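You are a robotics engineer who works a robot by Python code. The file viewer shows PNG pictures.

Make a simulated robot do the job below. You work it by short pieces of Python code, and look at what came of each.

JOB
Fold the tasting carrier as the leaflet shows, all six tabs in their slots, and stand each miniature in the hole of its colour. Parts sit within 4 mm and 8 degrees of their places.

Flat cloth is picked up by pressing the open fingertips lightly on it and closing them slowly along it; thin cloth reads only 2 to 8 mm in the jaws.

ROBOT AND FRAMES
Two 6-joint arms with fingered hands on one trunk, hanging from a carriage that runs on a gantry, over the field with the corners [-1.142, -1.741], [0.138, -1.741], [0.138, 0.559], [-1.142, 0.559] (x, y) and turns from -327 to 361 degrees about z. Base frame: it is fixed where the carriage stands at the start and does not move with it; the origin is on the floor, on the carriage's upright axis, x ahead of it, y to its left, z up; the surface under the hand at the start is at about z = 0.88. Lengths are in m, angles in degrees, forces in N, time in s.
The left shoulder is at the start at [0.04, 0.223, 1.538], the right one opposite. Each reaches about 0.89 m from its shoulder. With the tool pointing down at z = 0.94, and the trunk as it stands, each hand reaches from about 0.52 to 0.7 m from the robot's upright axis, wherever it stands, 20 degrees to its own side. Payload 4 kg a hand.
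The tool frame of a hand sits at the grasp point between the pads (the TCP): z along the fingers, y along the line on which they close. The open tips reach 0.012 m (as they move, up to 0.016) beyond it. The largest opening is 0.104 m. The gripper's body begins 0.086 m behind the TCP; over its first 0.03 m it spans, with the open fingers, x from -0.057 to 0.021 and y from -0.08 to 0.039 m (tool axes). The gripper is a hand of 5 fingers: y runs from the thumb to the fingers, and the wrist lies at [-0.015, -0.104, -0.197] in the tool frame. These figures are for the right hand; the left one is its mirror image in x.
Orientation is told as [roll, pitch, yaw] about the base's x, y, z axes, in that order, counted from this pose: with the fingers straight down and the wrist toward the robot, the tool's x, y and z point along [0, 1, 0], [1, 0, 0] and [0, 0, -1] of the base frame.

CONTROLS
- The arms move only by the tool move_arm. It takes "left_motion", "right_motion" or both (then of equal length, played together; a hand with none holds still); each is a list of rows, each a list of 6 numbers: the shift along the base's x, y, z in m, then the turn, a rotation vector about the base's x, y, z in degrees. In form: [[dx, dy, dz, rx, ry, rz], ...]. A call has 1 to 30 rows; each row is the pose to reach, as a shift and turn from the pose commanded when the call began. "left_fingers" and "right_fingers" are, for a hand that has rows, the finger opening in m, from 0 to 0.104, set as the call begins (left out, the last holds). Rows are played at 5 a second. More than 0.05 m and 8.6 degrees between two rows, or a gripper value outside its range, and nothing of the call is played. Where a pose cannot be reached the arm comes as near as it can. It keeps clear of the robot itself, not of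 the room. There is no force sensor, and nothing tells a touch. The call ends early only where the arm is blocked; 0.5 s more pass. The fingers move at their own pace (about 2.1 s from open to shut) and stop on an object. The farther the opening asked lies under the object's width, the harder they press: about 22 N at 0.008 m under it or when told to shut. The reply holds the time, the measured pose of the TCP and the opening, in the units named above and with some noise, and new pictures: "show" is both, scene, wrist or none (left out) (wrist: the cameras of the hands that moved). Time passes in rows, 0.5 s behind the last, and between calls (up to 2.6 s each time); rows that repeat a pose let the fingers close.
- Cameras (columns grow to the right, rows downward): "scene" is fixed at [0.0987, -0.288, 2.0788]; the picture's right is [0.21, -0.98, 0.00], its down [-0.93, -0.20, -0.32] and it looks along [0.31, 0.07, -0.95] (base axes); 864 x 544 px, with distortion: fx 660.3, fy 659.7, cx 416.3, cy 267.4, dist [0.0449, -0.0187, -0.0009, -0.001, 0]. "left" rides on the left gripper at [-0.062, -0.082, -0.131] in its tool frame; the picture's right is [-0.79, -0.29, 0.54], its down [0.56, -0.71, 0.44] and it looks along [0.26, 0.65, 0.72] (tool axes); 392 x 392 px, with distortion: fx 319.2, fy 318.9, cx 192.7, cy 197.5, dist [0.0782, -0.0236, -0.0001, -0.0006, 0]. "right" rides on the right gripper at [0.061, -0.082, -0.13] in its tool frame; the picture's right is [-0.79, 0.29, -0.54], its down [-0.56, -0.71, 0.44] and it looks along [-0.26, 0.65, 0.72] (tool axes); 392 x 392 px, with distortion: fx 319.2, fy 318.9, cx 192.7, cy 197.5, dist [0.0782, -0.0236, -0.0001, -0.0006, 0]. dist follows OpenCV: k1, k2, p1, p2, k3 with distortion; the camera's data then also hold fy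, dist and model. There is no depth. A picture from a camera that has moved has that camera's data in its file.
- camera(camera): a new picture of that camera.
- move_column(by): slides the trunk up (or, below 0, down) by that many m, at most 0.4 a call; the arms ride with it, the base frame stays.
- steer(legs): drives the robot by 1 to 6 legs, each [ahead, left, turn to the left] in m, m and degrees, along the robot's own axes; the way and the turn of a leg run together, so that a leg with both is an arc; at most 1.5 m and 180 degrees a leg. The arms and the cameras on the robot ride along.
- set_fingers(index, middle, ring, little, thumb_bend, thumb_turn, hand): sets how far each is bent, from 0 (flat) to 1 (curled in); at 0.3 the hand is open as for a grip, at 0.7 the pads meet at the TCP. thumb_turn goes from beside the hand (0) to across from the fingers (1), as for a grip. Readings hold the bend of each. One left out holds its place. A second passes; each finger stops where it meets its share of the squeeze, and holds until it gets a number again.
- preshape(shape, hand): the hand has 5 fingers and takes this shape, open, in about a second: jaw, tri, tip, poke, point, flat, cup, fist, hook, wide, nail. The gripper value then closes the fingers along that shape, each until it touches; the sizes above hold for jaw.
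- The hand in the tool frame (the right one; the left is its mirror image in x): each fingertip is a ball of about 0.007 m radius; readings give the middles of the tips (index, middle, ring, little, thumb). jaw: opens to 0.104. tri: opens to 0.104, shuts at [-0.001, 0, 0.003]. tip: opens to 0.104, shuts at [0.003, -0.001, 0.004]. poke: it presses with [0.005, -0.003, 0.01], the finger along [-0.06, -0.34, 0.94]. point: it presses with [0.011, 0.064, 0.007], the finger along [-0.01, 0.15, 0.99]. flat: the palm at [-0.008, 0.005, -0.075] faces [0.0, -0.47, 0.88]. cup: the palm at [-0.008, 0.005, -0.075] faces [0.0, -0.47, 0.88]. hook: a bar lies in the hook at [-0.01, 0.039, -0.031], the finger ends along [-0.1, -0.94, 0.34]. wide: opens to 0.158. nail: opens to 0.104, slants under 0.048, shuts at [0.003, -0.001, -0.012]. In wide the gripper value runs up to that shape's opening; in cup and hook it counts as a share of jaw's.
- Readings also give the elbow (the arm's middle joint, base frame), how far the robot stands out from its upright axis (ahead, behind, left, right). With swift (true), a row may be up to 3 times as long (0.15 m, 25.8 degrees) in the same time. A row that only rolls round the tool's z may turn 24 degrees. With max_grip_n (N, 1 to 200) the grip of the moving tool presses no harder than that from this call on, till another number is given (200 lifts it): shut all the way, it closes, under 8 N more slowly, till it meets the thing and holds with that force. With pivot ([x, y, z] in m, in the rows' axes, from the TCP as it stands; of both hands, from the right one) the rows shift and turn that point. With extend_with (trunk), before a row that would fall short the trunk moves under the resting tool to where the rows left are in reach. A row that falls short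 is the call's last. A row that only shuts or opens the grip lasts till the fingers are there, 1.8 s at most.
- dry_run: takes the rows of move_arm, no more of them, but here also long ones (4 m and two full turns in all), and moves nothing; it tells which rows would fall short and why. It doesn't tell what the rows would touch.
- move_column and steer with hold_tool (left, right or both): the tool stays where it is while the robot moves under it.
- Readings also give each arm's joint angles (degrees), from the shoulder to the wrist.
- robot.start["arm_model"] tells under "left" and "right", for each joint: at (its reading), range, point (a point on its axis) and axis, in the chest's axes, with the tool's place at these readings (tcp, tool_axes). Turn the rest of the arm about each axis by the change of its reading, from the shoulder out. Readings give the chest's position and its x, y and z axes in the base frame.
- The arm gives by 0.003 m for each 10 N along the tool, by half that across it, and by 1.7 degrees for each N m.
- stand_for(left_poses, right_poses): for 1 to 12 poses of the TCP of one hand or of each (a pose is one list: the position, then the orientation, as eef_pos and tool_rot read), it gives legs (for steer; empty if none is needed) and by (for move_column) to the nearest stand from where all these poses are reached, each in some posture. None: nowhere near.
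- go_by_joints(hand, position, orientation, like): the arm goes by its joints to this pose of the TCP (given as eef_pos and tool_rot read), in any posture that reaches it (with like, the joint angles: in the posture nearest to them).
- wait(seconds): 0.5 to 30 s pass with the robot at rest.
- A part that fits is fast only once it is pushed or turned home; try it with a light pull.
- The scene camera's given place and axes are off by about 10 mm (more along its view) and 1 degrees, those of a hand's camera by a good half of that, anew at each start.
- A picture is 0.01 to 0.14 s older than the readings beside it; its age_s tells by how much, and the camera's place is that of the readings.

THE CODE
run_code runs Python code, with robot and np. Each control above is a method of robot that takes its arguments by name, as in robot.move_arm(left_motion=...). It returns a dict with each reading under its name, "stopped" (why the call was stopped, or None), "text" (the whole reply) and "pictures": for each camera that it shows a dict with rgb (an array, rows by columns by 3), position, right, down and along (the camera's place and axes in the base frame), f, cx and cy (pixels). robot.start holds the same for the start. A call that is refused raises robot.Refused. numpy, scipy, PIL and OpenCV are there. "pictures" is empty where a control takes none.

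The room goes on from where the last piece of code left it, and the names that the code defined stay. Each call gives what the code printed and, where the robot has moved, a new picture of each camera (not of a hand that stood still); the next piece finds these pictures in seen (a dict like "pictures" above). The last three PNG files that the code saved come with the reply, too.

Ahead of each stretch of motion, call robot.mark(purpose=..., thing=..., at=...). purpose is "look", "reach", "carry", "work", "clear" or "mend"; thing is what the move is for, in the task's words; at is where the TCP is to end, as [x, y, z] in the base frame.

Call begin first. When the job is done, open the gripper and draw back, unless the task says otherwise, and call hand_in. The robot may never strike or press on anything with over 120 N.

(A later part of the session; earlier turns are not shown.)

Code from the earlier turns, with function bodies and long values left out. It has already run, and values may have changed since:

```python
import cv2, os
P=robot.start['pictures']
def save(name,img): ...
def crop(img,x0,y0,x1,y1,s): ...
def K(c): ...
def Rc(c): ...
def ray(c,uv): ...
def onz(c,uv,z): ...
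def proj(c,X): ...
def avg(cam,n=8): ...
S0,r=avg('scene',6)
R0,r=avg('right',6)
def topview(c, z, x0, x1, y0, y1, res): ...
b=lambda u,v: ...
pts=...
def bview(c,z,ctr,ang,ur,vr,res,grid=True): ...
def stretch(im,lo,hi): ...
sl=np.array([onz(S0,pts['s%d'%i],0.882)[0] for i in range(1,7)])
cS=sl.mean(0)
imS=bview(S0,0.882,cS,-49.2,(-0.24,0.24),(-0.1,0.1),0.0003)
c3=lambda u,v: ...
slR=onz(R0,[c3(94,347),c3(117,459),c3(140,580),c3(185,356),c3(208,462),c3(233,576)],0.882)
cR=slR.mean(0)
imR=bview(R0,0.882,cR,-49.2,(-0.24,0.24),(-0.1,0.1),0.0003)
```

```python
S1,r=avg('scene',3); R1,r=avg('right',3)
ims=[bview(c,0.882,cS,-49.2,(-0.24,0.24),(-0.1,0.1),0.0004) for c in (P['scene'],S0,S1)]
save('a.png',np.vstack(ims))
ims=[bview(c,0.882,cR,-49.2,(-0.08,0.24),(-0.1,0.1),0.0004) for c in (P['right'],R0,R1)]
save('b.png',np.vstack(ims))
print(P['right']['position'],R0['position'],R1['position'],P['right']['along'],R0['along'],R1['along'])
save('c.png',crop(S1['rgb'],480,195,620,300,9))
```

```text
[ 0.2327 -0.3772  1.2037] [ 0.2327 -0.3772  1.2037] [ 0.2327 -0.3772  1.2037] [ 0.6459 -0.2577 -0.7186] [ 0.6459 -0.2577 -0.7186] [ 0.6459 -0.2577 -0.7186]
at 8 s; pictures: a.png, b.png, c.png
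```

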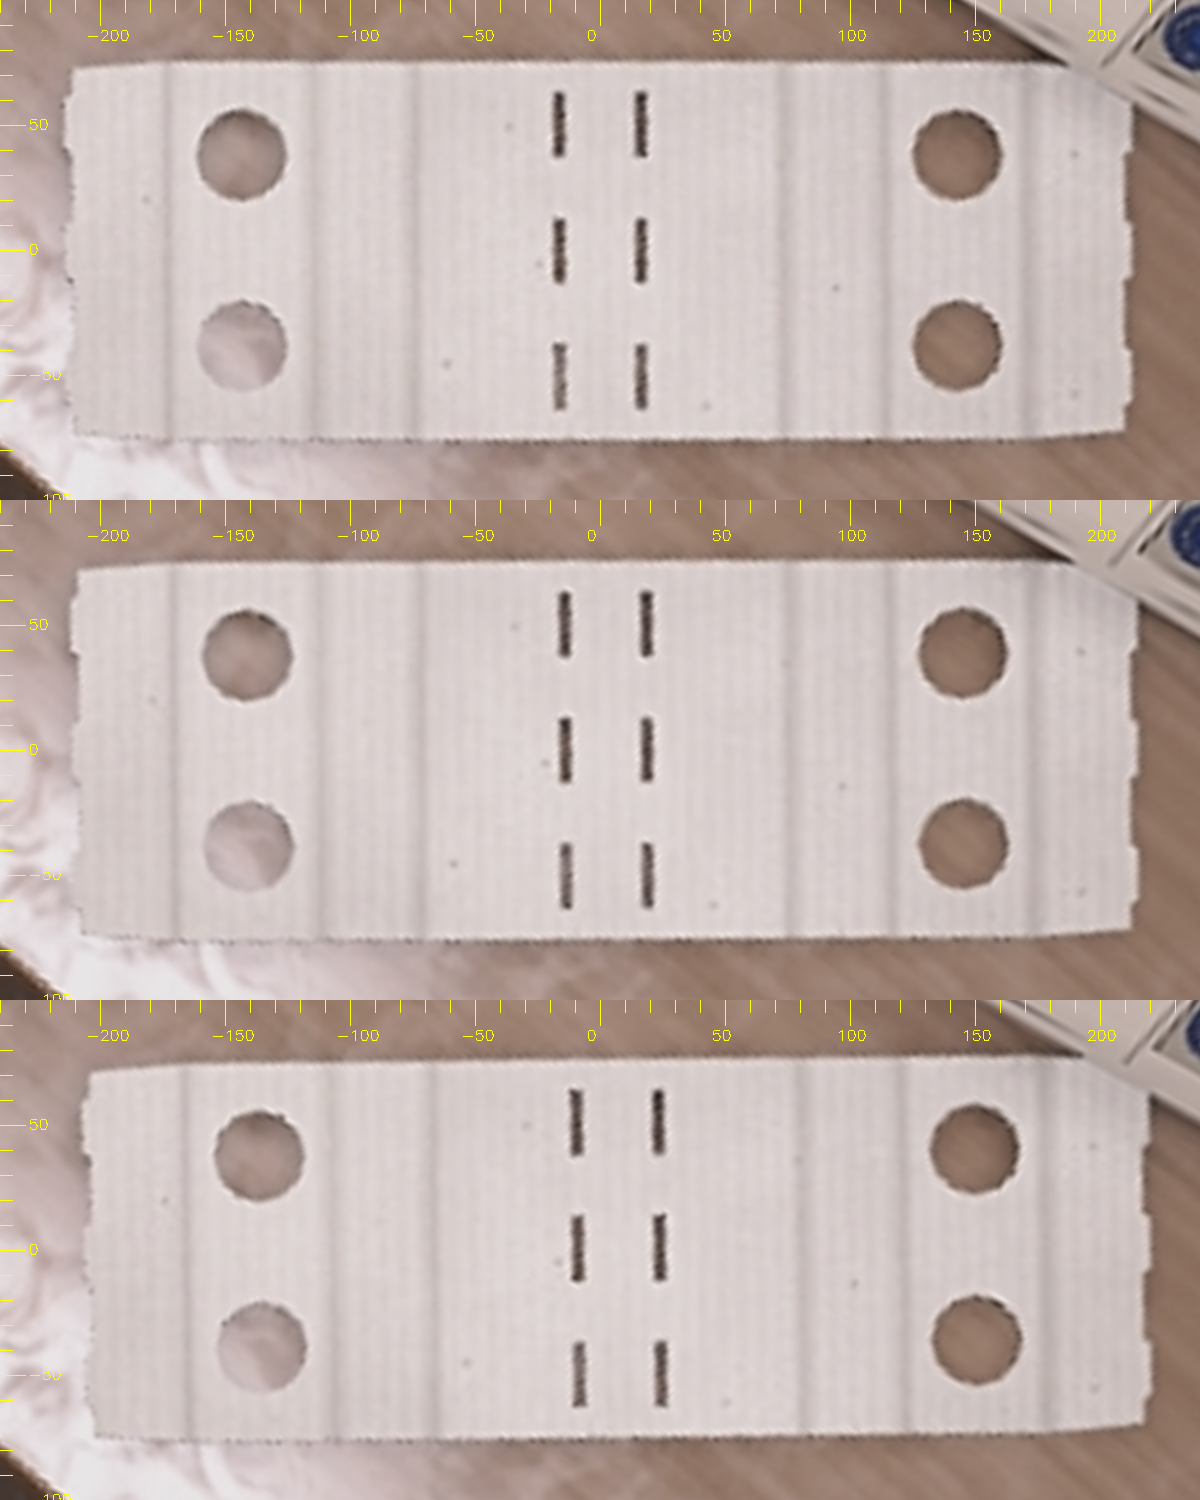

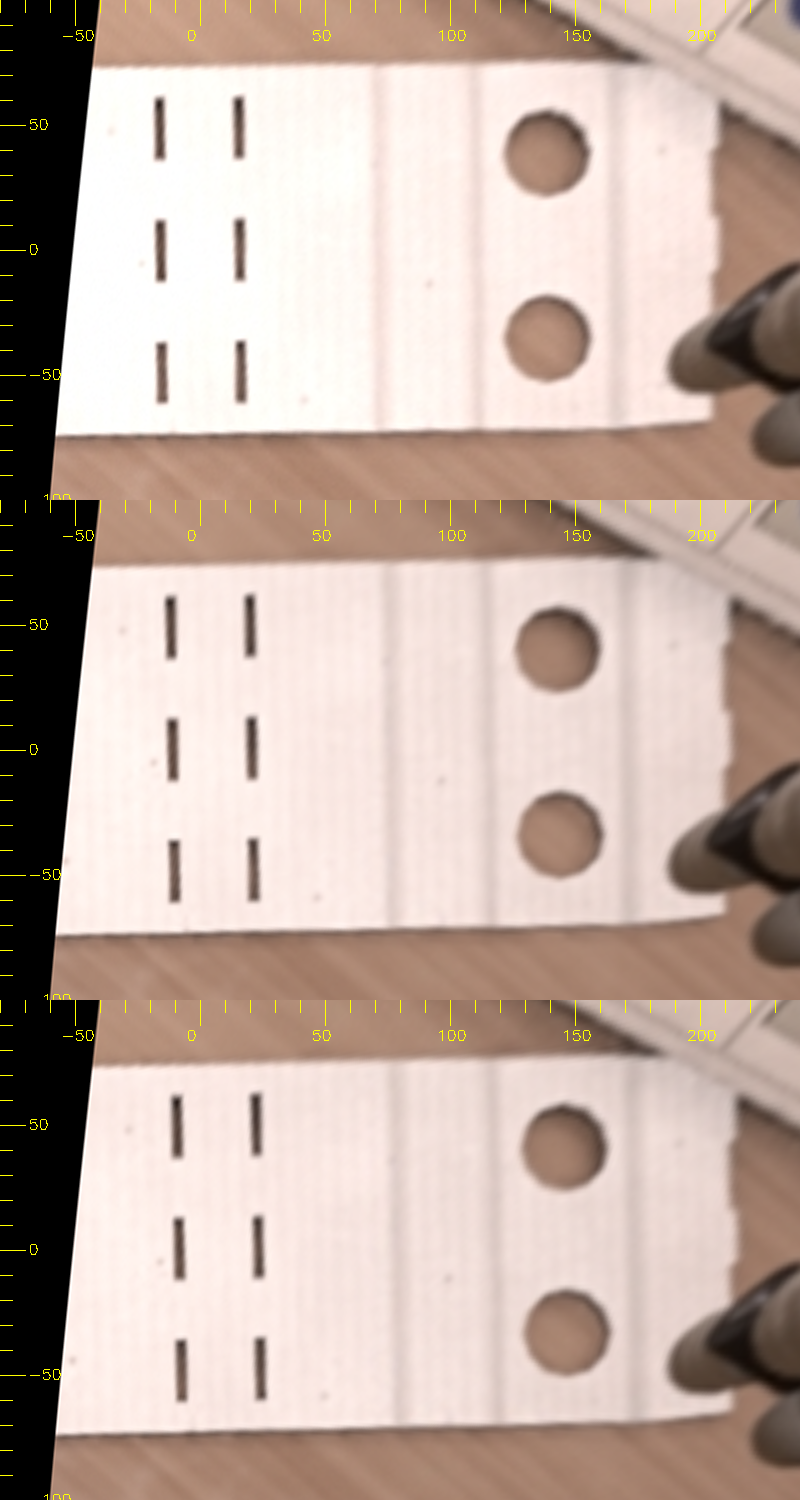

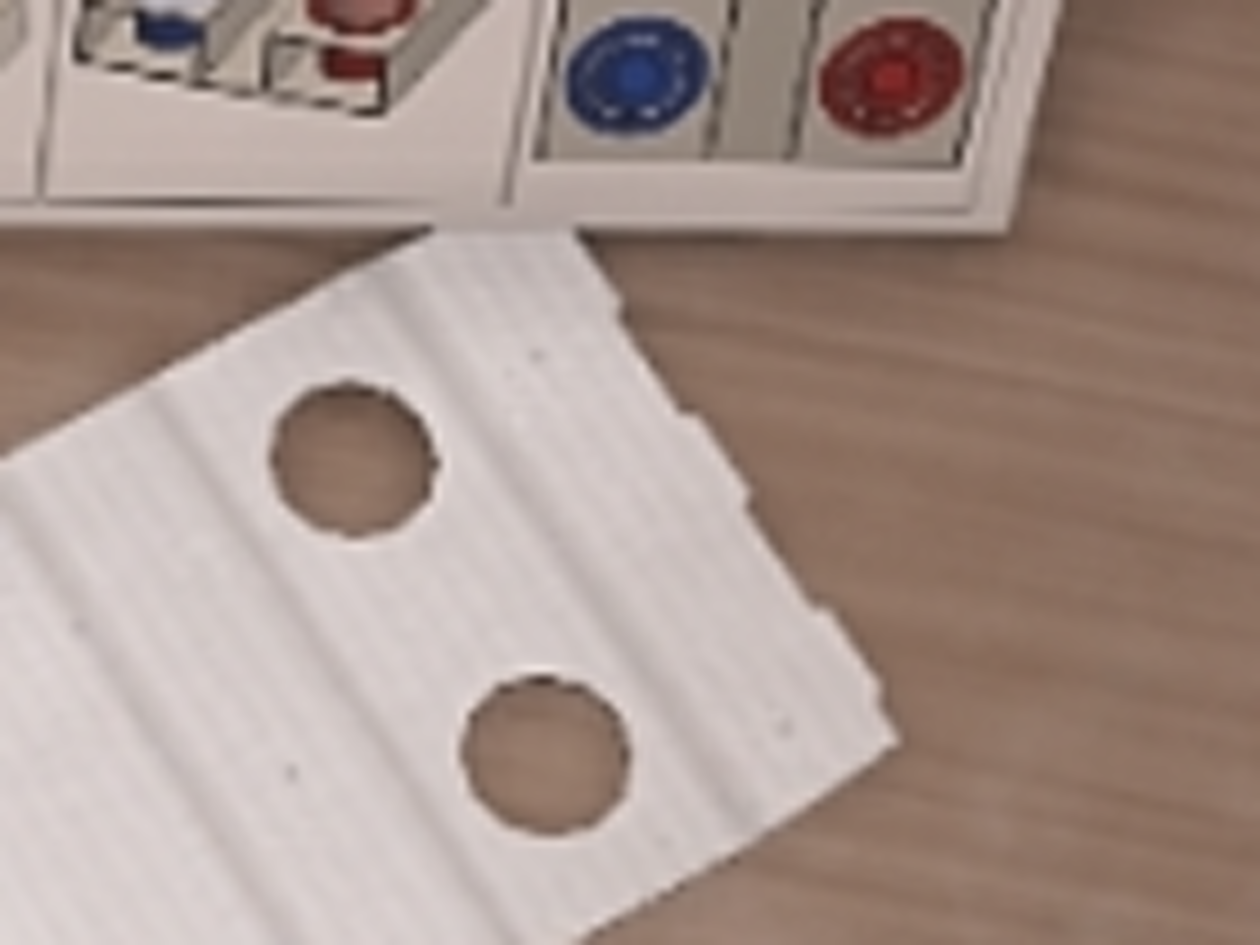

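```python
g=lambda c:cv2.cvtColor(c['rgb'],cv2.COLOR_RGB2GRAY)
p0=np.array([[373,218],[589,224],[369,70],[624,78],[378,96],[558,101],[547,207],[577,208],[580,186],[380,163],[517,248],[537,281],[385,318],[405,353],[327,236],[263,343],[679,303],[719,153],[183,49]],np.float32).reshape(-1,1,2)
for c in (S0,S1):
    p1,st,err=cv2.calcOpticalFlowPyrLK(g(P['scene']),g(c),p0,None,winSize=(21,21))
    print(np.c_[p0.reshape(-1,2),(p1-p0).reshape(-1,2)].round(2))
d=cv2.absdiff(P['scene']['rgb'],S1['rgb']); save('a.png',cv2.resize(stretch(d,0,60),None,fx=1.6,fy=1.6))
save('b.png',crop(S1['rgb'],350,50,650,250,5))
save('c.png',crop(R1['rgb'],60,0,340,220,5))
```

```text
[[373.   218.     1.01   0.34]
 [589.   224.     0.96  -0.74]
 [369.    70.     0.71   0.51]
 [624.    78.     0.64  -1.47]
 [378.    96.     0.82   0.35]
 [558.   101.     0.73  -0.98]
 [547.   207.     1.19  -0.81]
 [577.   208.     1.14  -1.17]
 [580.   186.     1.06  -1.11]
 [380.   163.     1.04   0.3 ]
 [517.   248.     0.83  -0.82]
 [537.   281.     0.93  -0.91]
 [385.   318.     1.14  -0.47]
 [405.   353.     1.3   -0.5 ]
 [327.   236.     0.01   0.  ]
 [263.   343.     0.01   0.  ]
 [679.   303.    -0.    -0.  ]
 [719.   153.    -0.02   0.01]
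 [183.    49.     0.08   0.  ]]
[[373.   218.     3.65   0.68]
 [589.   224.     3.39  -3.54]
 [369.    70.     2.23   0.96]
 [624.    78.     1.87  -3.97]
 [378.    96.     2.47   0.87]
 [558.   101.     2.28  -2.76]
 [547.   207.     3.45  -2.94]
 [577.   208.     3.3   -3.47]
 [580.   186.     3.18  -3.72]
 [380.   163.     3.13   0.8 ]
 [517.   248.     2.52  -2.57]
 [537.   281.     2.78  -2.79]
 [385.   318.     3.45  -1.5 ]
 [405.   353.     3.86  -1.65]
 [327.   236.     0.01  -0.  ]
 [263.   343.     0.01  -0.  ]
 [679.   303.    -0.    -0.  ]
 [719.   153.    -0.03  -0.01]
 [183.    49.     0.11   0.04]]
at 8 s; pictures: a.png, b.png, c.png
```

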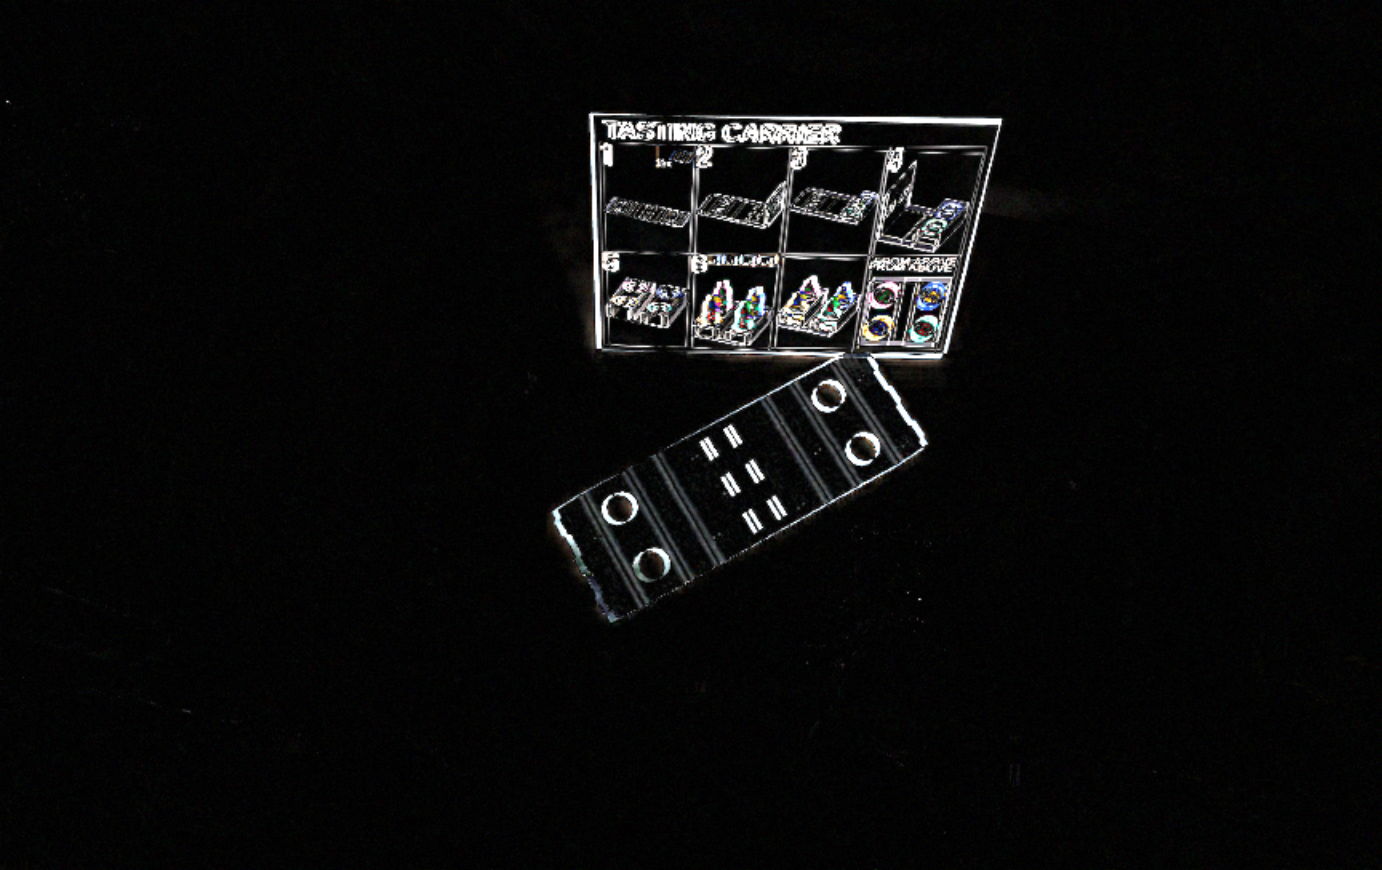

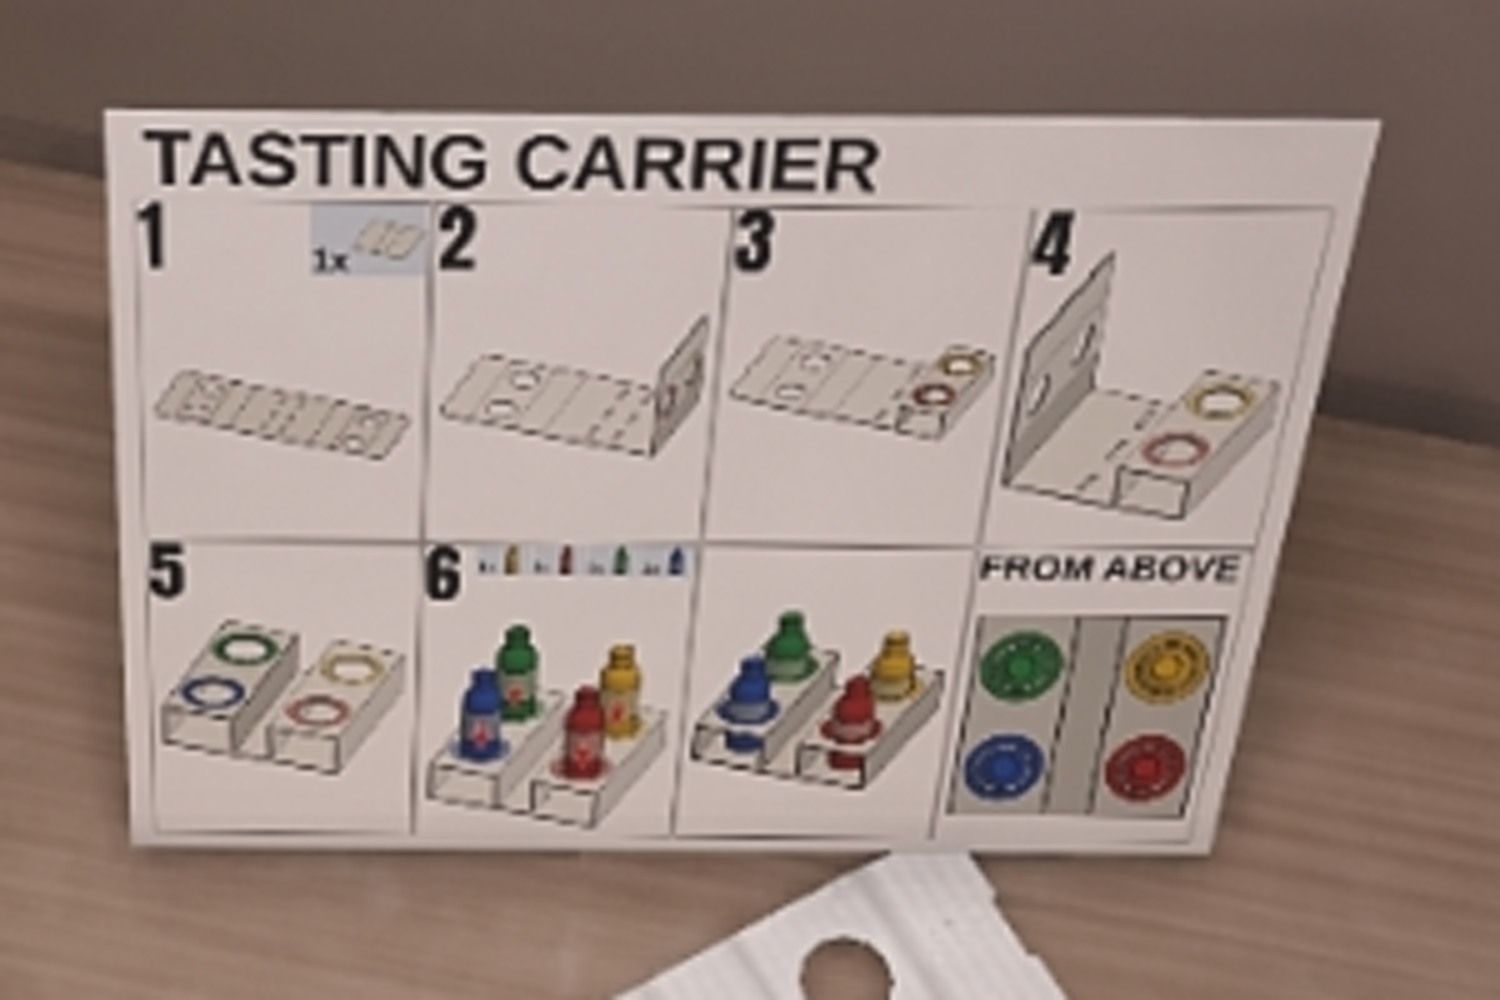

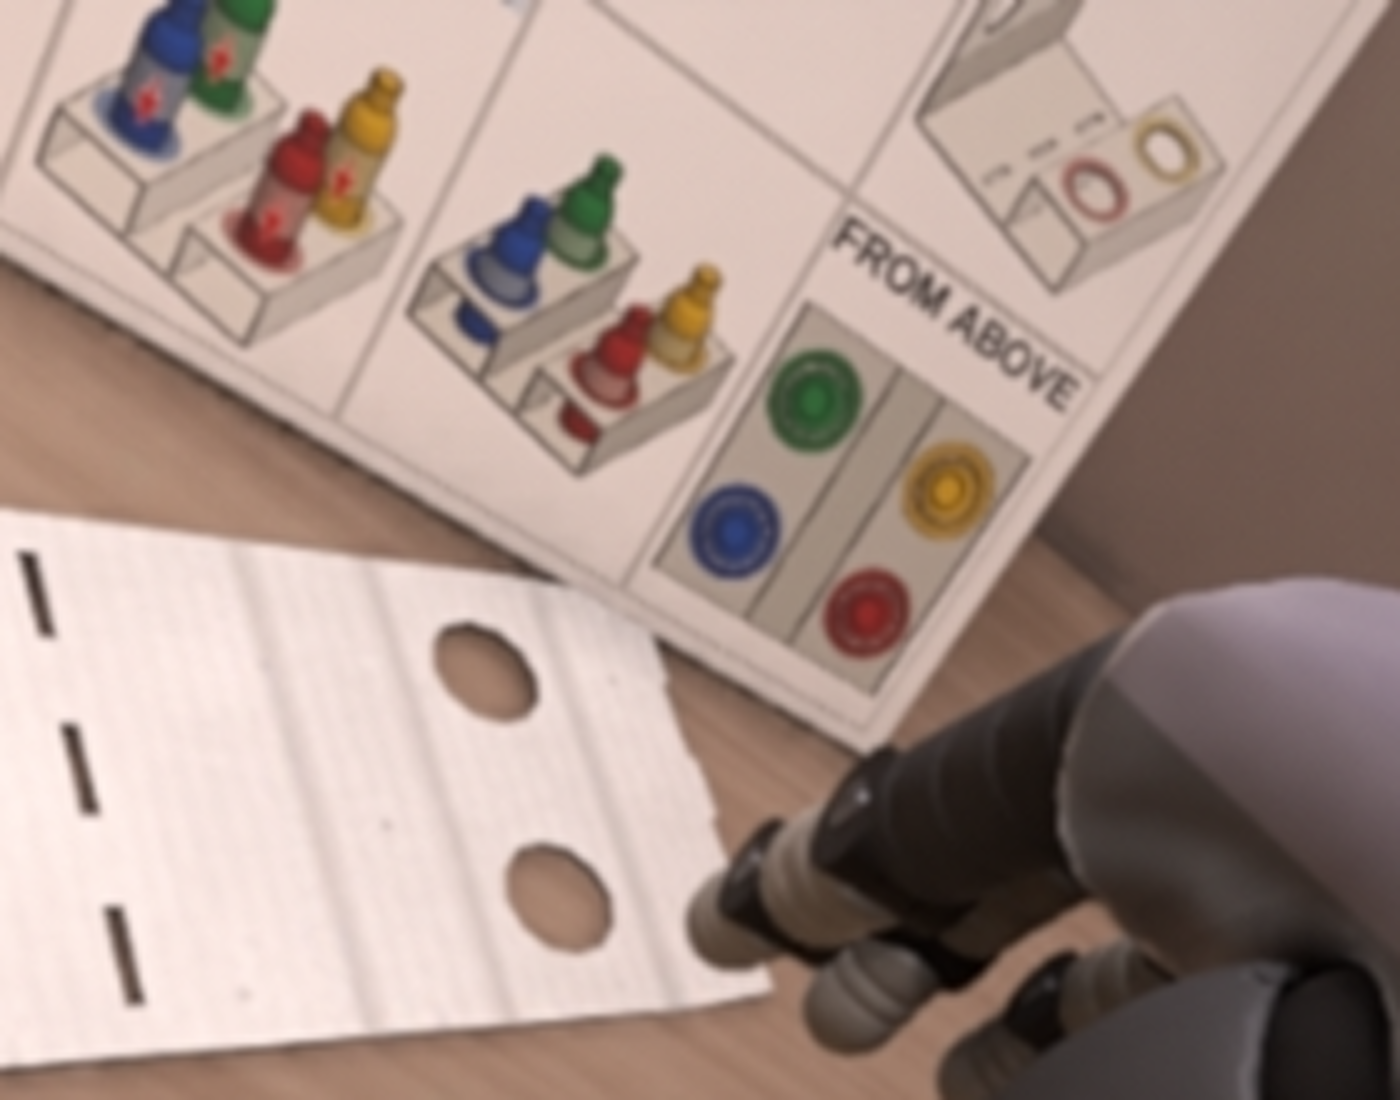

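```python
from scipy.spatial.transform import Rotation as Rot
AM=robot.start['arm_model']
def rv(v): return Rot.from_rotvec(v,degrees=True).as_matrix()
def Rx(a): return rv([a,0,0])
def Ry(a): return rv([0,a,0])
def Rz(a): return rv([0,0,a])
RD=np.array([[0,1,0],[1,0,0],[0,0,-1.]]).T
def rpy2R(r): return Rot.from_euler('xyz',r,degrees=True).as_matrix()@RD
def R2rpy(R): return Rot.from_matrix(R@RD.T).as_euler('xyz',degrees=True)
def rod(a,t):
    Kx=np.array([[0,-a[2],a[1]],[a[2],0,-a[0]],[-a[1],a[0],0]]); return np.eye(3)+np.sin(t)*Kx+(1-np.cos(t))*Kx@Kx
IDX=[0,1,3,4,5,6]
MOD={h:dict(at=np.array(AM[h]['at'])[IDX],rng=np.array(AM[h]['range'])[IDX],pt=np.array(AM[h]['point'])[IDX],
   ax=np.array(AM[h]['axis'])[IDX]/np.linalg.norm(np.array(AM[h]['axis'])[IDX],axis=1,keepdims=True),tcp=np.array(AM[h]['tcp']),R=Rot.from_matrix(np.array(AM[h]['tool_axes']).T).as_matrix()) for h in AM}
def fk(h,q):
    m=MOD[h]; R=np.eye(3); t=np.zeros(3); A=[];Pp=[]
    for i in range(6):
        A.append(R@m['ax'][i]); Pp.append(R@m['pt'][i]+t)
        Ri=rod(m['ax'][i],np.radians(q[i]-m['at'][i]))
        t=R@(m['pt'][i]-Ri@m['pt'][i])+t; R=R@Ri
    p=R@m['tcp']+t; A=np.array(A);Pp=np.array(Pp)
    J=np.vstack([np.cross(A,p-Pp).T,A.T])
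    return p,R@m['R'],J,Pp
def logR(R):
    w=np.array([R[2,1]-R[1,2],R[0,2]-R[2,0],R[1,0]-R[0,1]])/2; s=np.linalg.norm(w); c=(np.trace(R)-1)/2
    if s<1e-6: return w if c>0 else Rot.from_matrix(R).as_rotvec()
    return w/s*np.arctan2(s,c)
W=np.array([1,1,1,.25,.25,.25])
def ik(h,p,R,q0,it=30):
    q=np.array(q0,float); rng=MOD[h]['rng']
    for k in range(it):
        pp,RR,J,_=fk(h,q); e=np.r_[p-pp,logR(R@RR.T)]*W
        if np.linalg.norm(e)<2e-4: return q,True
        Jw=J*W[:,None]; dq=np.degrees(Jw.T@np.linalg.solve(Jw@Jw.T+2e-5*np.eye(6),e))
        dq*=min(1,25/np.abs(dq).max()); q=np.clip(q+dq,rng[:,0],rng[:,1])
    return q,False
def tochest(st,p,R):
    Rb=Rz(st[3]); return Rb.T@(np.array(p)-np.array(st[:3])),Rb.T@R
def smin(h,q): return np.linalg.svd(fk(h,q)[2]*W[:,None],compute_uv=False)[-1]
def marg(h,q): r=MOD[h]['rng']; return np.min(np.r_[q-r[:,0],r[:,1]-q])
rs=np.random.RandomState(0)
def allik(h,p,R,n=25):
    out=[]; r=MOD[h]['rng']
    for k in range(n):
        q,ok=ik(h,p,R,r[:,0]+rs.rand(6)*(r[:,1]-r[:,0]),40)
        if ok and not any(np.abs(q-o).max()<3 for o in out): out.append(q)
    return out
def follow(h,st,poses,q0):
    q=q0;Q=[]
    for p,R in poses:
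        qn,ok=ik(h,*tochest(st,p,R),q,15)
        if not ok: return np.array(Q),False
        Q.append(qn); q=qn
    return np.array(Q),True
H1,L1,L2,L3=0.0725,0.040,0.056,0.039
ZT=0.88
def pinch_pose(h,a,C,d=0.019,depth=0.009,tw=0,flip=False):
    s=1 if h=='right' else -1
    f=np.radians(np.cumsum(a)); u=H1+L1*np.cos(f[0])+L2*np.cos(f[1])+d*np.cos(f[2]); w=L1*np.sin(f[0])+L2*np.sin(f[1])+d*np.sin(f[2])
    p=np.array([C[0]-0.074+depth,C[1]-s*u,ZT+0.0015+w])
    R0=np.array([[0,-1,0],[0,0,-1],[1,0,0.]]).T
    if flip: R0=Rx(180)@R0
    return p,Rx(-s*np.degrees(f[2]))@Rz(s*tw)@R0
def apath(keys,step=10):
    out=[np.array(keys[0],float)]
    for a,b in zip(keys[:-1],keys[1:]):
        a=np.array(a,float);b=np.array(b,float); n=int(np.ceil(max(abs((b-a).sum()),np.abs(b-a).max())/step))
        out+=[a+(b-a)*(i+1)/n for i in range(n)]
    return out
Cg=np.array([0.279,-0.272])
keys=[(0,0,0),(30,12,12),(80,25,35),(92,55,90),(91,80,99),(90,90,90)]
import time,itertools
t0=time.time(); res=[]
for flip in (False,True):
  poses=[pinch_pose('right',a,Cg,flip=flip) for a in apath(keys,15)]
  for x,y,z in itertools.product((-0.2,-0.32,-0.44),(-0.4,-0.25,-0.1),(1.1,1.25,1.4)):
    st=(x,y,z,0)
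    for q in allik('right',*tochest(st,*poses[0]),8):
        Q,ok=follow('right',st,poses,q)
        if ok: res.append((flip,st,min(smin('right',q) for q in Q),min(marg('right',q) for q in Q),np.abs(np.diff(Q,axis=0)).max(),Q[0].round(),Q[-1].round()))
print(time.time()-t0)
for r in res: print(r[0],r[1],np.round(r[2:5],3),r[5],r[6])
```

```text
7.501081228256226
at 8 s; pictures: none, as the robot has not moved
```

```python
print(fk('right',MOD['right']['at'])[:2])
for flip in (False,True):
  A=apath(keys,15)
  poses=[pinch_pose('right',a,Cg,flip=flip) for a in A]
  print('flip',flip,len(poses))
  for x,y,z in itertools.product((-0.25,-0.4),(-0.4,-0.1),(1.0,1.2,1.4)):
    st=(x,y,z,0); m=len(poses)//2
    for q in allik('right',*tochest(st,*poses[m]),15):
        Qf,okf=follow('right',st,poses[m:],q); Qb,okb=follow('right',st,poses[m::-1],q)
        print(st,round(A[m-len(Qb)+1].sum()),round(A[m+len(Qf)-1].sum()),Qb[-1].round(),Qf[-1].round())
```

```text
(array([ 0.3149, -0.4376, -0.4649]), array([[-0.0002,  1.    , -0.0003],
       [ 1.    ,  0.0002,  0.0004],
       [ 0.0004, -0.0003, -1.    ]]))
flip False 22
(-0.25, -0.1, 1.4, 0) 40 270 [-19.  18. 110. 152.  41.   7.] [-13.   4.  72. -52.  48. -44.]
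(-0.25, -0.1, 1.4, 0) 27 154 [ -18.    3.   96.  -35.  -27. -167.] [ -10.    2.   68. -162.  -67. -165.]
(-0.4, -0.1, 1.0, 0) 27 182 [ 35.   2. 118. -14. -97. 157.] [  17.    9.  108. -135.   -3.  142.]
(-0.4, -0.1, 1.0, 0) 68 182 [ 33.  13. 127. 156.  90. -54.] [  17.   13.  120.  161.   11. -151.]
(-0.4, -0.1, 1.2, 0) 54 270 [ 11.  16. 115. 159.  68. -25.] [  7.  11.  86. -83.  38.   5.]
(-0.4, -0.1, 1.4, 0) 40 270 [  6.  13.  85. 155.  37.  -3.] [ 14.   3.  42. -52.  51. -47.]
(-0.4, -0.1, 1.4, 0) 27 154 [   7.    2.   71.  -34.  -27. -170.] [  19.    2.   32. -163.  -73. -162.]
flip True 22
(-0.25, -0.1, 1.0, 0) 126 154 [  28.   70.  134. -105.   57.   80.] [  45.   33.  139. -127.  111.   56.]
(-0.25, -0.1, 1.2, 0) 27 168 [ -20.   45.   94. -153.  -52.  167.] [   0.   24.  142. -159.   84.   28.]
(-0.25, -0.1, 1.2, 0) 83 154 [-59. 115. 112. -95. -66.  92.] [-55. 142. 140. -29. -60.  -3.]
(-0.25, -0.1, 1.4, 0) 27 168 [  3.  12.  37.  -9.  87. -11.] [ -18.   12.  115. -164.   42.   10.]
(-0.4, -0.1, 1.0, 0) 0 168 [  6.  26. 113.  71.  14. -48.] [  48.   12.  116. -159.  108.   18.]
(-0.4, -0.1, 1.0, 0) 54 154 [ 13.  47. 120.  83. -13. -84.] [  48.  -10.  121.    6. -113. -158.]
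(-0.4, -0.1, 1.2, 0) 54 154 [   6.   39.   92.  156.  -32. -169.] [  19.  -10.  119.    8.  -84. -165.]
(-0.4, -0.1, 1.2, 0) 0 168 [10. 10. 67.  6. 50.  5.] [  19.   12.  114. -162.   78.   13.]
(-0.4, -0.1, 1.4, 0) 54 168 [ 27.  13.  15. -29.  81. -27.] [   6.    8.   90. -161.   43.    2.]
at 8 s; pictures: none, as the robot has not moved
```

```python
A=apath(keys,15)
def evalst(st,tw,flip,h='right',C=Cg,n=6):
    poses=[pinch_pose(h,a,C,flip=flip,tw=tw) for a in A]; out=[]
    for q in allik(h,*tochest(st,*poses[0]),n):
        Q,ok=follow(h,st,poses,q)
        if ok: out.append((min(smin(h,q) for q in Q),min(marg(h,q) for q in Q),np.abs(np.diff(Q,axis=0)).max(),Q))
    return out
t0=time.time(); res=[];N=0
while time.time()-t0<100:
    hd=rs.uniform(-70,70); rr=rs.uniform(0.45,0.8); b_=hd+rs.uniform(-45,15)
    x=0.2-rr*np.cos(np.radians(b_)); y=-0.38-rr*np.sin(np.radians(b_)); z=rs.uniform(0.95,1.55)
    if x>-0.05: continue
    tw=rs.uniform(-35,35); flip=rs.rand()<0.3; N+=1
    for o in evalst((x,y,z,hd),tw,flip): res.append(((x,y,z,hd),tw,flip)+o)
print(N,len(res))
res.sort(key=lambda r:-min(r[3]*300,r[4]))
for r in res[:30]: print(np.round(r[0],2),round(r[1]),r[2],np.round(r[3:6],3),r[6][0].round(),r[6][-1].round())
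```

```text
1042 16
[-0.49 -0.28  1.06 18.37] -35 False [ 0.052 13.414 22.109] [ 34.  10. 107. 150. 101.  33.] [  37.   20.   97. -138.   73.   97.]
[-0.56 -0.36  1.09 17.59] -33 False [ 0.055  8.507 23.396] [ 45.  -1.  79. 140.  86.  40.] [  47.    6.   72. -148.   60.   85.]
[-0.3  -0.62  1.33 66.4 ] 11 False [ 0.043  7.07  20.932] [-23.  15. 122. 146.  74.  67.] [  -7.   -8.   92.   56.   32. -162.]
[-0.22 -0.12  1.37  6.33] -27 False [ 0.05   5.969 20.905] [-24.  22. 114. 158.  53.  57.] [-26.  18. 100. -88.  29.  22.]
[-0.43 -0.35  1.31 36.16] -27 False [ 0.019 10.34  71.204] [ -1.  22. 106. 154.  82.  66.] [  -4.   29.  100. -153.   26.  109.]
[ -0.06   0.26   1.14 -48.51] 8 False [ 0.019  7.236 46.75 ] [ 46.  18.  66.  60. -85. 124.] [  29.   21.   81.  115.  -87. -165.]
[-0.47 -0.39  1.35 30.27] -22 False [ 0.016 14.69  43.241] [ 11.   9.  86. 146.  65.  59.] [  10.    9.   71. -119.   14.   49.]
[-0.38 -0.17  1.29 12.69] -31 False [ 0.057  4.305 17.867] [  0.  19. 108. 160.  71.  50.] [  -1.   24.   97. -117.   39.   67.]
[-0.3  -0.36  1.37 37.73] -8 False [ 0.036  4.076 14.547] [-28.  15. 119. 147.  61.  66.] [-23. -11.  98. -18.   8. -78.]
[-0.53 -0.2   1.1  -1.84] -33 False [ 0.055  3.317 16.878] [ 44.  -5.  77. 149.  75.  28.] [  48.    0.   65. -136.   64.   66.]
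[-0.36 -0.31  1.26 28.66] -24 False [ 0.011  8.247 47.814] [ -8.  17. 123. 153.  85.  55.] [  -9.   25.  116. -155.   33.  105.]
[-0.48 -0.41  1.36 31.66] -3 False [ 0.013  2.539 14.046] [  5.  17.  87. 161.  51.  46.] [ 12.  -4.  62. -19.  14. -74.]
[-0.35 -0.53  1.33 58.43] 17 False [ 0.048  2.099 18.635] [-29.  34. 122. 160.  65.  71.] [  -9.   -4.   88.   36.   32. -141.]
[-0.5  -0.32  1.07 28.49] -31 False [ 0.005  4.617 19.58 ] [ 30.  23. 109. 159. 105.  42.] [ 30.  10. 114.  20. -77. -74.]
[ -0.34   0.07   1.01 -18.53] 12 False [ 0.005  1.176 15.786] [ 40.  24.  99.  48. -88. 163.] [ 26.  16.  87. -78.  56.  13.]
[-0.4  -0.37  1.08 27.13] -33 False [ 0.017  0.124 44.961] [ 21.   1. 125. 134. 106.  31.] [  25.   18.  119. -152.   77.  111.]
at 8 s; pictures: none, as the robot has not moved
```

```python
def brod(a,t):
    Kx=np.array([[0,-a[2],a[1]],[a[2],0,-a[0]],[-a[1],a[0],0]]); return np.eye(3)+np.sin(t)[:,None,None]*Kx+(1-np.cos(t))[:,None,None]*(Kx@Kx)
def bfk(h,q):
    m=MOD[h]; n=len(q); R=np.tile(np.eye(3),(n,1,1)); t=np.zeros((n,3)); A_=[];Pp=[]
    for i in range(6):
        A_.append(R@m['ax'][i]); Pp.append(R@m['pt'][i]+t)
        Ri=brod(m['ax'][i],np.radians(q[:,i]-m['at'][i]))
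        t=(R@(m['pt'][i]-Ri@m['pt'][i])[...,None])[...,0]+t; R=R@Ri
    p=R@m['tcp']+t; A_=np.stack(A_,1);Pp=np.stack(Pp,1)
    J=np.concatenate([np.cross(A_,p[:,None]-Pp),A_],2).transpose(0,2,1)
    return p,R@m['R'],J,Pp
def blog(R):
    w=np.stack([R[:,2,1]-R[:,1,2],R[:,0,2]-R[:,2,0],R[:,1,0]-R[:,0,1]],1)/2; s=np.linalg.norm(w,axis=1)+1e-12; c=(np.trace(R,axis1=1,axis2=2)-1)/2
    return w*(np.arctan2(s,c)/s)[:,None]
def bik(h,p,R,q0,it=10):
    q=q0.copy(); rng=MOD[h]['rng']
    for k in range(it+1):
        pp,RR,J,Pp=bfk(h,q); e=np.c_[p-pp,blog(R@RR.transpose(0,2,1))]*W
        Jw=J*W[:,None]
        if k==it: break
        dq=np.degrees((Jw.transpose(0,2,1)@np.linalg.solve(Jw@Jw.transpose(0,2,1)+2e-5*np.eye(6),e[...,None]))[...,0])
        dq*=np.minimum(1,30/(np.abs(dq).max(1)+1e-9))[:,None]; q=np.clip(q+dq,rng[:,0],rng[:,1])
    return q,np.linalg.norm(e,axis=1)<5e-4,Jw,Pp
def bRz(a): return brod(np.array([0,0,1.]),np.radians(a))
def bchest(ST,p,R):
    Rb=bRz(ST[:,3]).transpose(0,2,1); return (Rb@(p-ST[:,:3])[...,None])[...,0],Rb@R
def bmarg(h,q): r=MOD[h]['rng']; return np.minimum((q-r[:,0]).min(1),(r[:,1]-q).min(1))
def broll(h,ST,TW,A,q0,wing='right',flip=False):
    s=1 if wing=='right' else -1; n=len(ST); idx=np.arange(n); q=q0; out=dict(m=np.full(n,999.),s=np.full(n,9.),d=np.zeros(n),ok=np.zeros(n,bool),q0=np.zeros((n,6)),q1=np.zeros((n,6)))
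    for k,a in enumerate(A):
        p,R=pinch_pose(wing,a,Cg,flip=flip); f=Rx(-s*a.sum()); R0=f.T@R
        RR=f@bRz(s*TW[idx])@R0
        qn,ok,Jw,Pp=bik(h,*bchest(ST[idx],p,RR),q,25 if k==0 else 5)
        if k==0: out['q0'][idx]=qn
        else: out['d'][idx]=np.maximum(out['d'][idx],np.abs(qn-q).max(1))
        idx=idx[ok]; q=qn[ok]
        if len(idx)==0: return out
        out['m'][idx]=np.minimum(out['m'][idx],bmarg(h,q)); out['s'][idx]=np.minimum(out['s'][idx],np.linalg.svd(Jw[ok],compute_uv=False)[:,-1])
    out['ok'][idx]=True; out['q1'][idx]=q
    return out
def rq(h,n): r=MOD[h]['rng']; return r[:,0]+rs.rand(n,6)*(r[:,1]-r[:,0])
ALL={}
t0=time.time()
for h,flip,f0 in [('right',False,0),('right',False,45),('left',False,0),('left',True,0),('right',True,0),('right',True,45)]:
    n=20000
    hd=rs.uniform(-100,100,n); rr=rs.uniform(0.35,0.85,n); b_=np.radians(hd+rs.uniform(-55,25,n)*(1 if h=='right' else -1))
    ST=np.c_[0.2-rr*np.cos(b_),-0.36-rr*np.sin(b_),rs.uniform(0.95,1.6,n),hd]; ST=ST[ST[:,0]<0.05]; n=len(ST); TW=rs.uniform(-25,20,n)
    AA=[a for a in apath(keys,12) if a.sum()>=f0]
    o=broll(h,ST,TW,AA,rq(h,n),flip=flip); o['ST']=ST;o['TW']=TW; ALL[h,flip,f0]=o
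    sc_=np.where(o['ok'],np.minimum(o['s']*300,o['m']),-1)
    print(h,flip,f0,o['ok'].sum(),round(time.time()-t0))
    for i in np.argsort(-sc_)[:8]:
        if o['ok'][i]: print('  ',ST[i].round(2),round(TW[i]),round(o['s'][i],3),round(o['m'][i]),round(o['d'][i]),o['q0'][i].round(),o['q1'][i].round())
```

```text
right False 0 49 3
   [-0.12 -0.1   1.44  9.54] -14 0.068 14 14 [-41.  27. 108. 143.  30.  76.] [-38.   7.  87. -41.  39. -46.]
   [-0.28 -0.21  1.4  36.23] -10 0.042 15 12 [-42.  36. 113. 149.  54.  91.] [-36.   8. 101.   8.  17. -85.]
   [-0.2  -0.19  1.4  31.79] -8 0.091 11 12 [-50.  30. 119. 140.  49.  90.] [-42.   1. 100. -11.  27. -75.]
   [-0.21  0.03  1.36 10.1 ] -7 0.058 11 13 [-46.  64. 106. 151.  28. 103.] [-37.  31.  90. -14.  39. -51.]
   [-0.48 -0.33  1.31 23.25] -22 0.035 13 26 [ 13.  10.  90. 151.  66.  50.] [  12.   10.   76. -123.   24.   54.]
   [-0.26 -0.41  1.47 54.49] 3 0.046 10 12 [-35.  11. 103. 130.  49.  88.] [ -19.   -8.   72.   21.   43. -116.]
   [-0.17 -0.22  1.46 31.97] -11 0.078 10 10 [-45.  14. 109. 128.  42.  89.] [-39.  -5.  88. -15.  32. -75.]
   [-0.41 -0.22  1.47 38.17] -7 0.029 10 10 [-21.  34.  85. 154.  38.  84.] [-13.  13.  68.   5.  29. -77.]
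right False 45 170 6
   [-0.33 -0.1   1.42 22.65] -6 0.068 27 12 [-22.  26. 104. 127.  61.  36.] [-20.  16.  76. -18.  34. -56.]
   [-0.15 -0.05  1.43  3.77] -23 0.068 21 15 [-30.   6. 105.  89.  48.  57.] [-33.  18.  90. -54.  35. -19.]
   [-0.21 -0.08  1.44 11.66] -8 0.071 19 13 [-30.  14. 107. 111.  49.  38.] [-26.  11.  77. -34.  41. -50.]
   [-0.22  0.    1.37  2.33] -9 0.062 26 16 [-26.  31. 116. 134.  51.  27.] [-24.  23.  86. -43.  40. -30.]
   [-0.19 -0.02  1.45  3.73] -3 0.061 21 15 [-28.  22. 105. 123.  41.  31.] [-19.  13.  64. -36.  56. -53.]
   [-0.17 -0.1   1.38 16.94] -16 0.075 18 13 [-40.  10. 121. 103.  60.  44.] [-44.  14. 103. -34.  24. -41.]
   [-0.46 -0.16  1.31 14.13] -2 0.063 18 14 [  5.  19. 101. 143.  60.  -1.] [  5.  11.  69. -53.  30. -28.]
   [-0.11  0.02  1.34 -4.11] -13 0.061 18 17 [-41.  35. 126. 125.  52.  39.] [-39.  30. 100. -40.  39. -29.]
left False 0 127 9
   [ -0.47  -0.08   0.96 -58.59] -7 0.054 16 25 [  55.   -7.   74.  -45.  -91. -141.] [ 40.   3.  84. -85. -97. 143.]
   [-0.42 -0.71  1.31 -8.71] -12 0.049 18 17 [   2.   28.   88. -146.   37.   -8.] [  0.  28.  92. 133.  48. -19.]
   [-0.33 -0.67  1.4   2.7 ] -14 0.047 23 18 [  -2.    8.   78. -140.   29.  -40.] [ -1.   7.  86. 110.  35. -17.]
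   [-0.12 -0.66  1.32  8.02] -20 0.044 15 22 [ -34.   15.  116. -136.   34.  -40.] [-34.  16. 128. 129.  44. -33.]
   [ -0.61  -0.5    1.25 -28.14] -24 0.044 18 19 [  26.   27.   63. -146.   40.  -12.] [ 24.  26.  76. 141.  68. -37.]
   [-0.03 -0.95  1.32 17.97] -9 0.044 21 14 [-40.  50.  97. -55.  17. -91.] [-30.  51.  98. 107.  30.  32.]
   [-0.05 -0.75  1.38  7.27] -25 0.043 22 16 [-43.  25.  99. -82.  22. -92.] [-43.  33. 118. 125.  46.  -9.]
   [-0.17 -0.83  1.26 14.16] -1 0.042 18 19 [ -18.   38.  117. -146.   40.    2.] [-18.  36. 110. 123.  34.   1.]
left True 0 0 13
right True 0 16 16
   [  0.02   0.26   0.96 -43.48] -17 0.054 11 10 [ 21.  30.  79. -14.  38.  57.] [  18.   65.  133. -143.   58.  -59.]
   [ -0.02   0.26   0.98 -37.26] -25 0.042 10 11 [11. 35. 93. 14. 25. 26.] [  19.   70.  134. -142.   67.  -58.]
   [-0.44 -0.6   1.29 60.43] -15 0.029 11 41 [  10.   12.   37. -118.  -97.  137.] [  44.   -4.   16.  -76.  -95. -158.]
   [ -0.11   0.32   1.   -30.32] -15 0.026 8 11 [31. 33. 54. -9. 49. 48.] [  15.   61.  120. -156.   53.  -57.]
   [  0.03   0.2    1.19 -52.79] -10 0.019 10 18 [ 32.  12.  26. -30.  85.  45.] [ -12.   19.  114. -138.   20. -119.]
   [-0.42 -0.61  1.02 52.36] 20 0.033 6 44 [  -6.   27.  106. -107.  -46.  119.] [  48.  -10.   36. -112. -101. -165.]
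   [  0.04   0.12   1.19 -66.48] -21 0.062 5 17 [ 20.  -5.  50. -40.  70.  42.] [ -15.  -12.  122. -144.   47. -151.]
   [-0.59 -0.53  1.01 47.73] 10 0.026 5 55 [  10.   39.   81. -105.  -45.  132.] [  61.    1.   22.  -98.  -86. -165.]
right True 45 39 19
   [-0.41 -0.52  1.38 68.17] -12 0.055 17 29 [ -23.   27.   67. -121.  -76.   94.] [  22.    3.   35.  -71.  -95. -153.]
   [-0.35 -0.54  1.37 62.14] -15 0.039 14 36 [ -18.   17.   70. -134.  -74.   89.] [  26.   -7.   33.  -78.  -98. -154.]
   [-0.31 -0.44  1.42 59.76] -13 0.04 11 35 [ -28.   17.   67. -137.  -82.  100.] [   8.   -9.   47.  -84.  -96. -151.]
   [-0.33 -0.34  1.4  52.32] -8 0.035 15 40 [ -35.   26.   71. -134.  -78.  110.] [  -2.   -6.   58.  -90.  -89. -151.]
   [ -0.01   0.13   1.23 -60.74] -16 0.042 10 22 [ 38.   2.  26. -58. 102.   0.] [ -14.  -13.  110. -136.   32. -158.]
   [-0.41 -0.47  1.3  59.93] 14 0.033 13 37 [-46.  51. 100. -99. -59.  98.] [  21.    1.   34.  -94. -102. -137.]
   [-0.27 -0.5   1.48 68.14] -20 0.043 10 27 [ -11.    8.   31. -136. -105.  102.] [  18.   -9.   25.  -71.  -97. -140.]
   [  0.02   0.2    1.07 -56.53] -20 0.079 8 11 [ 37.  12.  54. -45.  86.  22.] [   8.   16.  133. -154.   65. -104.]
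at 8 s; pictures: none, as the robot has not moved
```

```python
def bl2w(C,ang,u,v):
    a=np.radians(ang); return np.array([C[0]+u*np.cos(a)-v*np.sin(a),C[1]+u*np.sin(a)+v*np.cos(a)])
def hold_pose(C,ang,dpsi,u=-0.076,v=0.005,z=0.894):
    return np.r_[bl2w(C,ang,u,v),z],Rz(ang+dpsi)@RD
C0=np.array([0.470,-0.336]); A0=-46.5
n=60000
hd=rs.uniform(-10,45,n)
ST=np.c_[rs.uniform(-0.4,-0.05,n),rs.uniform(-0.4,0.1,n),rs.uniform(1.28,1.54,n),hd]; TW=rs.uniform(-16,0,n)
AA=apath(keys,12)
o=broll('right',ST,TW,AA,np.tile([-30,25,105,145,40,75.],(n,1)))
g_=o['ok']&(o['m']>8)&(o['s']>0.04); ST2=ST[g_];TW2=TW[g_]; m2=o['m'][g_]; s2=o['s'][g_]; q02=o['q0'][g_]; q12=o['q1'][g_]; print(g_.sum())
for dpsi in (0,15,30):
    n2=len(ST2); q=np.tile(MOD['left']['at'],(n2,1)); okk=np.ones(n2,bool); ml=np.full(n2,99.); sl_=np.full(n2,9.); okf=None
    for k,t in enumerate(np.linspace(1,0,6)):
        p,R=hold_pose(C0+(Cg-C0)*t,A0+(-90-A0)*t,dpsi)
        q,ok,Jw,Pp=bik('left',*bchest(ST2,p,R),q,25)
        if k==0: okf=ok.copy(); qf=q.copy()
        okk&=ok; ml=np.minimum(ml,bmarg('left',q)); sl_=np.minimum(sl_,np.linalg.svd(Jw,compute_uv=False)[:,-1])
    print('dpsi',dpsi,okf.sum(),okk.sum())
    sc_=np.where(okk,np.minimum(np.minimum(m2,s2*250),np.minimum(ml*2,sl_*400)),-1)
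    for i in np.argsort(-sc_)[:6]:
        if okk[i]: print('  ',ST2[i].round(2),round(TW2[i]),round(s2[i],3),round(m2[i]),q02[i].round(),q12[i].round(),'|',round(ml[i]),round(sl_[i],3),qf[i].round(),q[i].round())
```

```text
5109
dpsi 0 0 0
dpsi 15 0 0
dpsi 30 0 0
at 8 s; pictures: none, as the robot has not moved
```

```python
sub=rs.choice(len(ST2),1500,replace=False)
print(np.percentile(ST2,[2,25,50,75,98],axis=0).round(2))
for yaw in (-90,-60,-30,0):
  for tilt in (0,20,40):
    R=Rz(yaw)@Ry(-tilt)@RD; p=np.array([0.29,-0.21,0.894]); best=np.full(len(sub),-1.);qb=np.zeros((len(sub),6))
    for k in range(3):
        q0=np.tile(MOD['left']['at'],(len(sub),1)) if k==0 else rq('left',len(sub))
        q,ok,Jw,Pp=bik('left',*bchest(ST2[sub],p,R),q0,30); m=np.where(ok,bmarg('left',q),-1); u=m>best; best[u]=m[u]; qb[u]=q[u]
    sc_=np.minimum(best,np.minimum(m2[sub],s2[sub]*250)); i=np.argmax(sc_)
    print(yaw,tilt,(best>0).sum(),ST2[sub][i].round(2),round(TW2[sub][i]),round(m2[sub][i]),round(s2[sub][i],3),round(best[i]),qb[i].round())
```

```text
[[-0.37 -0.3   1.34 -0.43]
 [-0.27 -0.17  1.41 16.93]
 [-0.21 -0.1   1.44 26.07]
 [-0.16 -0.02  1.46 34.31]
 [-0.07  0.08  1.5  43.84]]
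-90 0 3 [-0.15 -0.15  1.49  7.4 ] -8 9 0.049 4 [  23.  -19.   42. -159.   67.   81.]
-90 20 34 [-0.12 -0.14  1.46  6.75] -14 9 0.058 8 [  15.  -15.   49. -135.   74.   71.]
-90 40 63 [-0.14 -0.11  1.46  3.03] -13 10 0.056 11 [  25.  -12.   21. -106.   72.   48.]
-60 0 3 [-0.24 -0.18  1.46 13.32] -8 9 0.061 3 [  32.  -20.   32. -159.   51.  104.]
-60 20 22 [-0.24 -0.19  1.46 13.4 ] -8 8 0.062 7 [  26.  -16.   31. -125.   48.   76.]
-60 40 61 [-0.25 -0.2   1.45 13.83] -10 9 0.063 7 [  34.  -16.   29.   77.  -56. -112.]
-30 0 0 [-0.34 -0.04  1.44 35.93] -2 16 0.055 -1 [0. 0. 0. 0. 0. 0.]
-30 20 2 [-0.23 -0.24  1.47 20.4 ] -15 8 0.053 1 [  13.  -22.   45. -132.   29.   90.]
-30 40 9 [-0.26 -0.24  1.47 19.04] -15 9 0.045 2 [  16.  -21.   52.   74.  -34. -106.]
0 0 0 [-0.34 -0.04  1.44 35.93] -2 16 0.055 -1 [0. 0. 0. 0. 0. 0.]
0 20 0 [-0.34 -0.04  1.44 35.93] -2 16 0.055 -1 [0. 0. 0. 0. 0. 0.]
0 40 0 [-0.34 -0.04  1.44 35.93] -2 16 0.055 -1 [0. 0. 0. 0. 0. 0.]
at 8 s; pictures: none, as the robot has not moved
```

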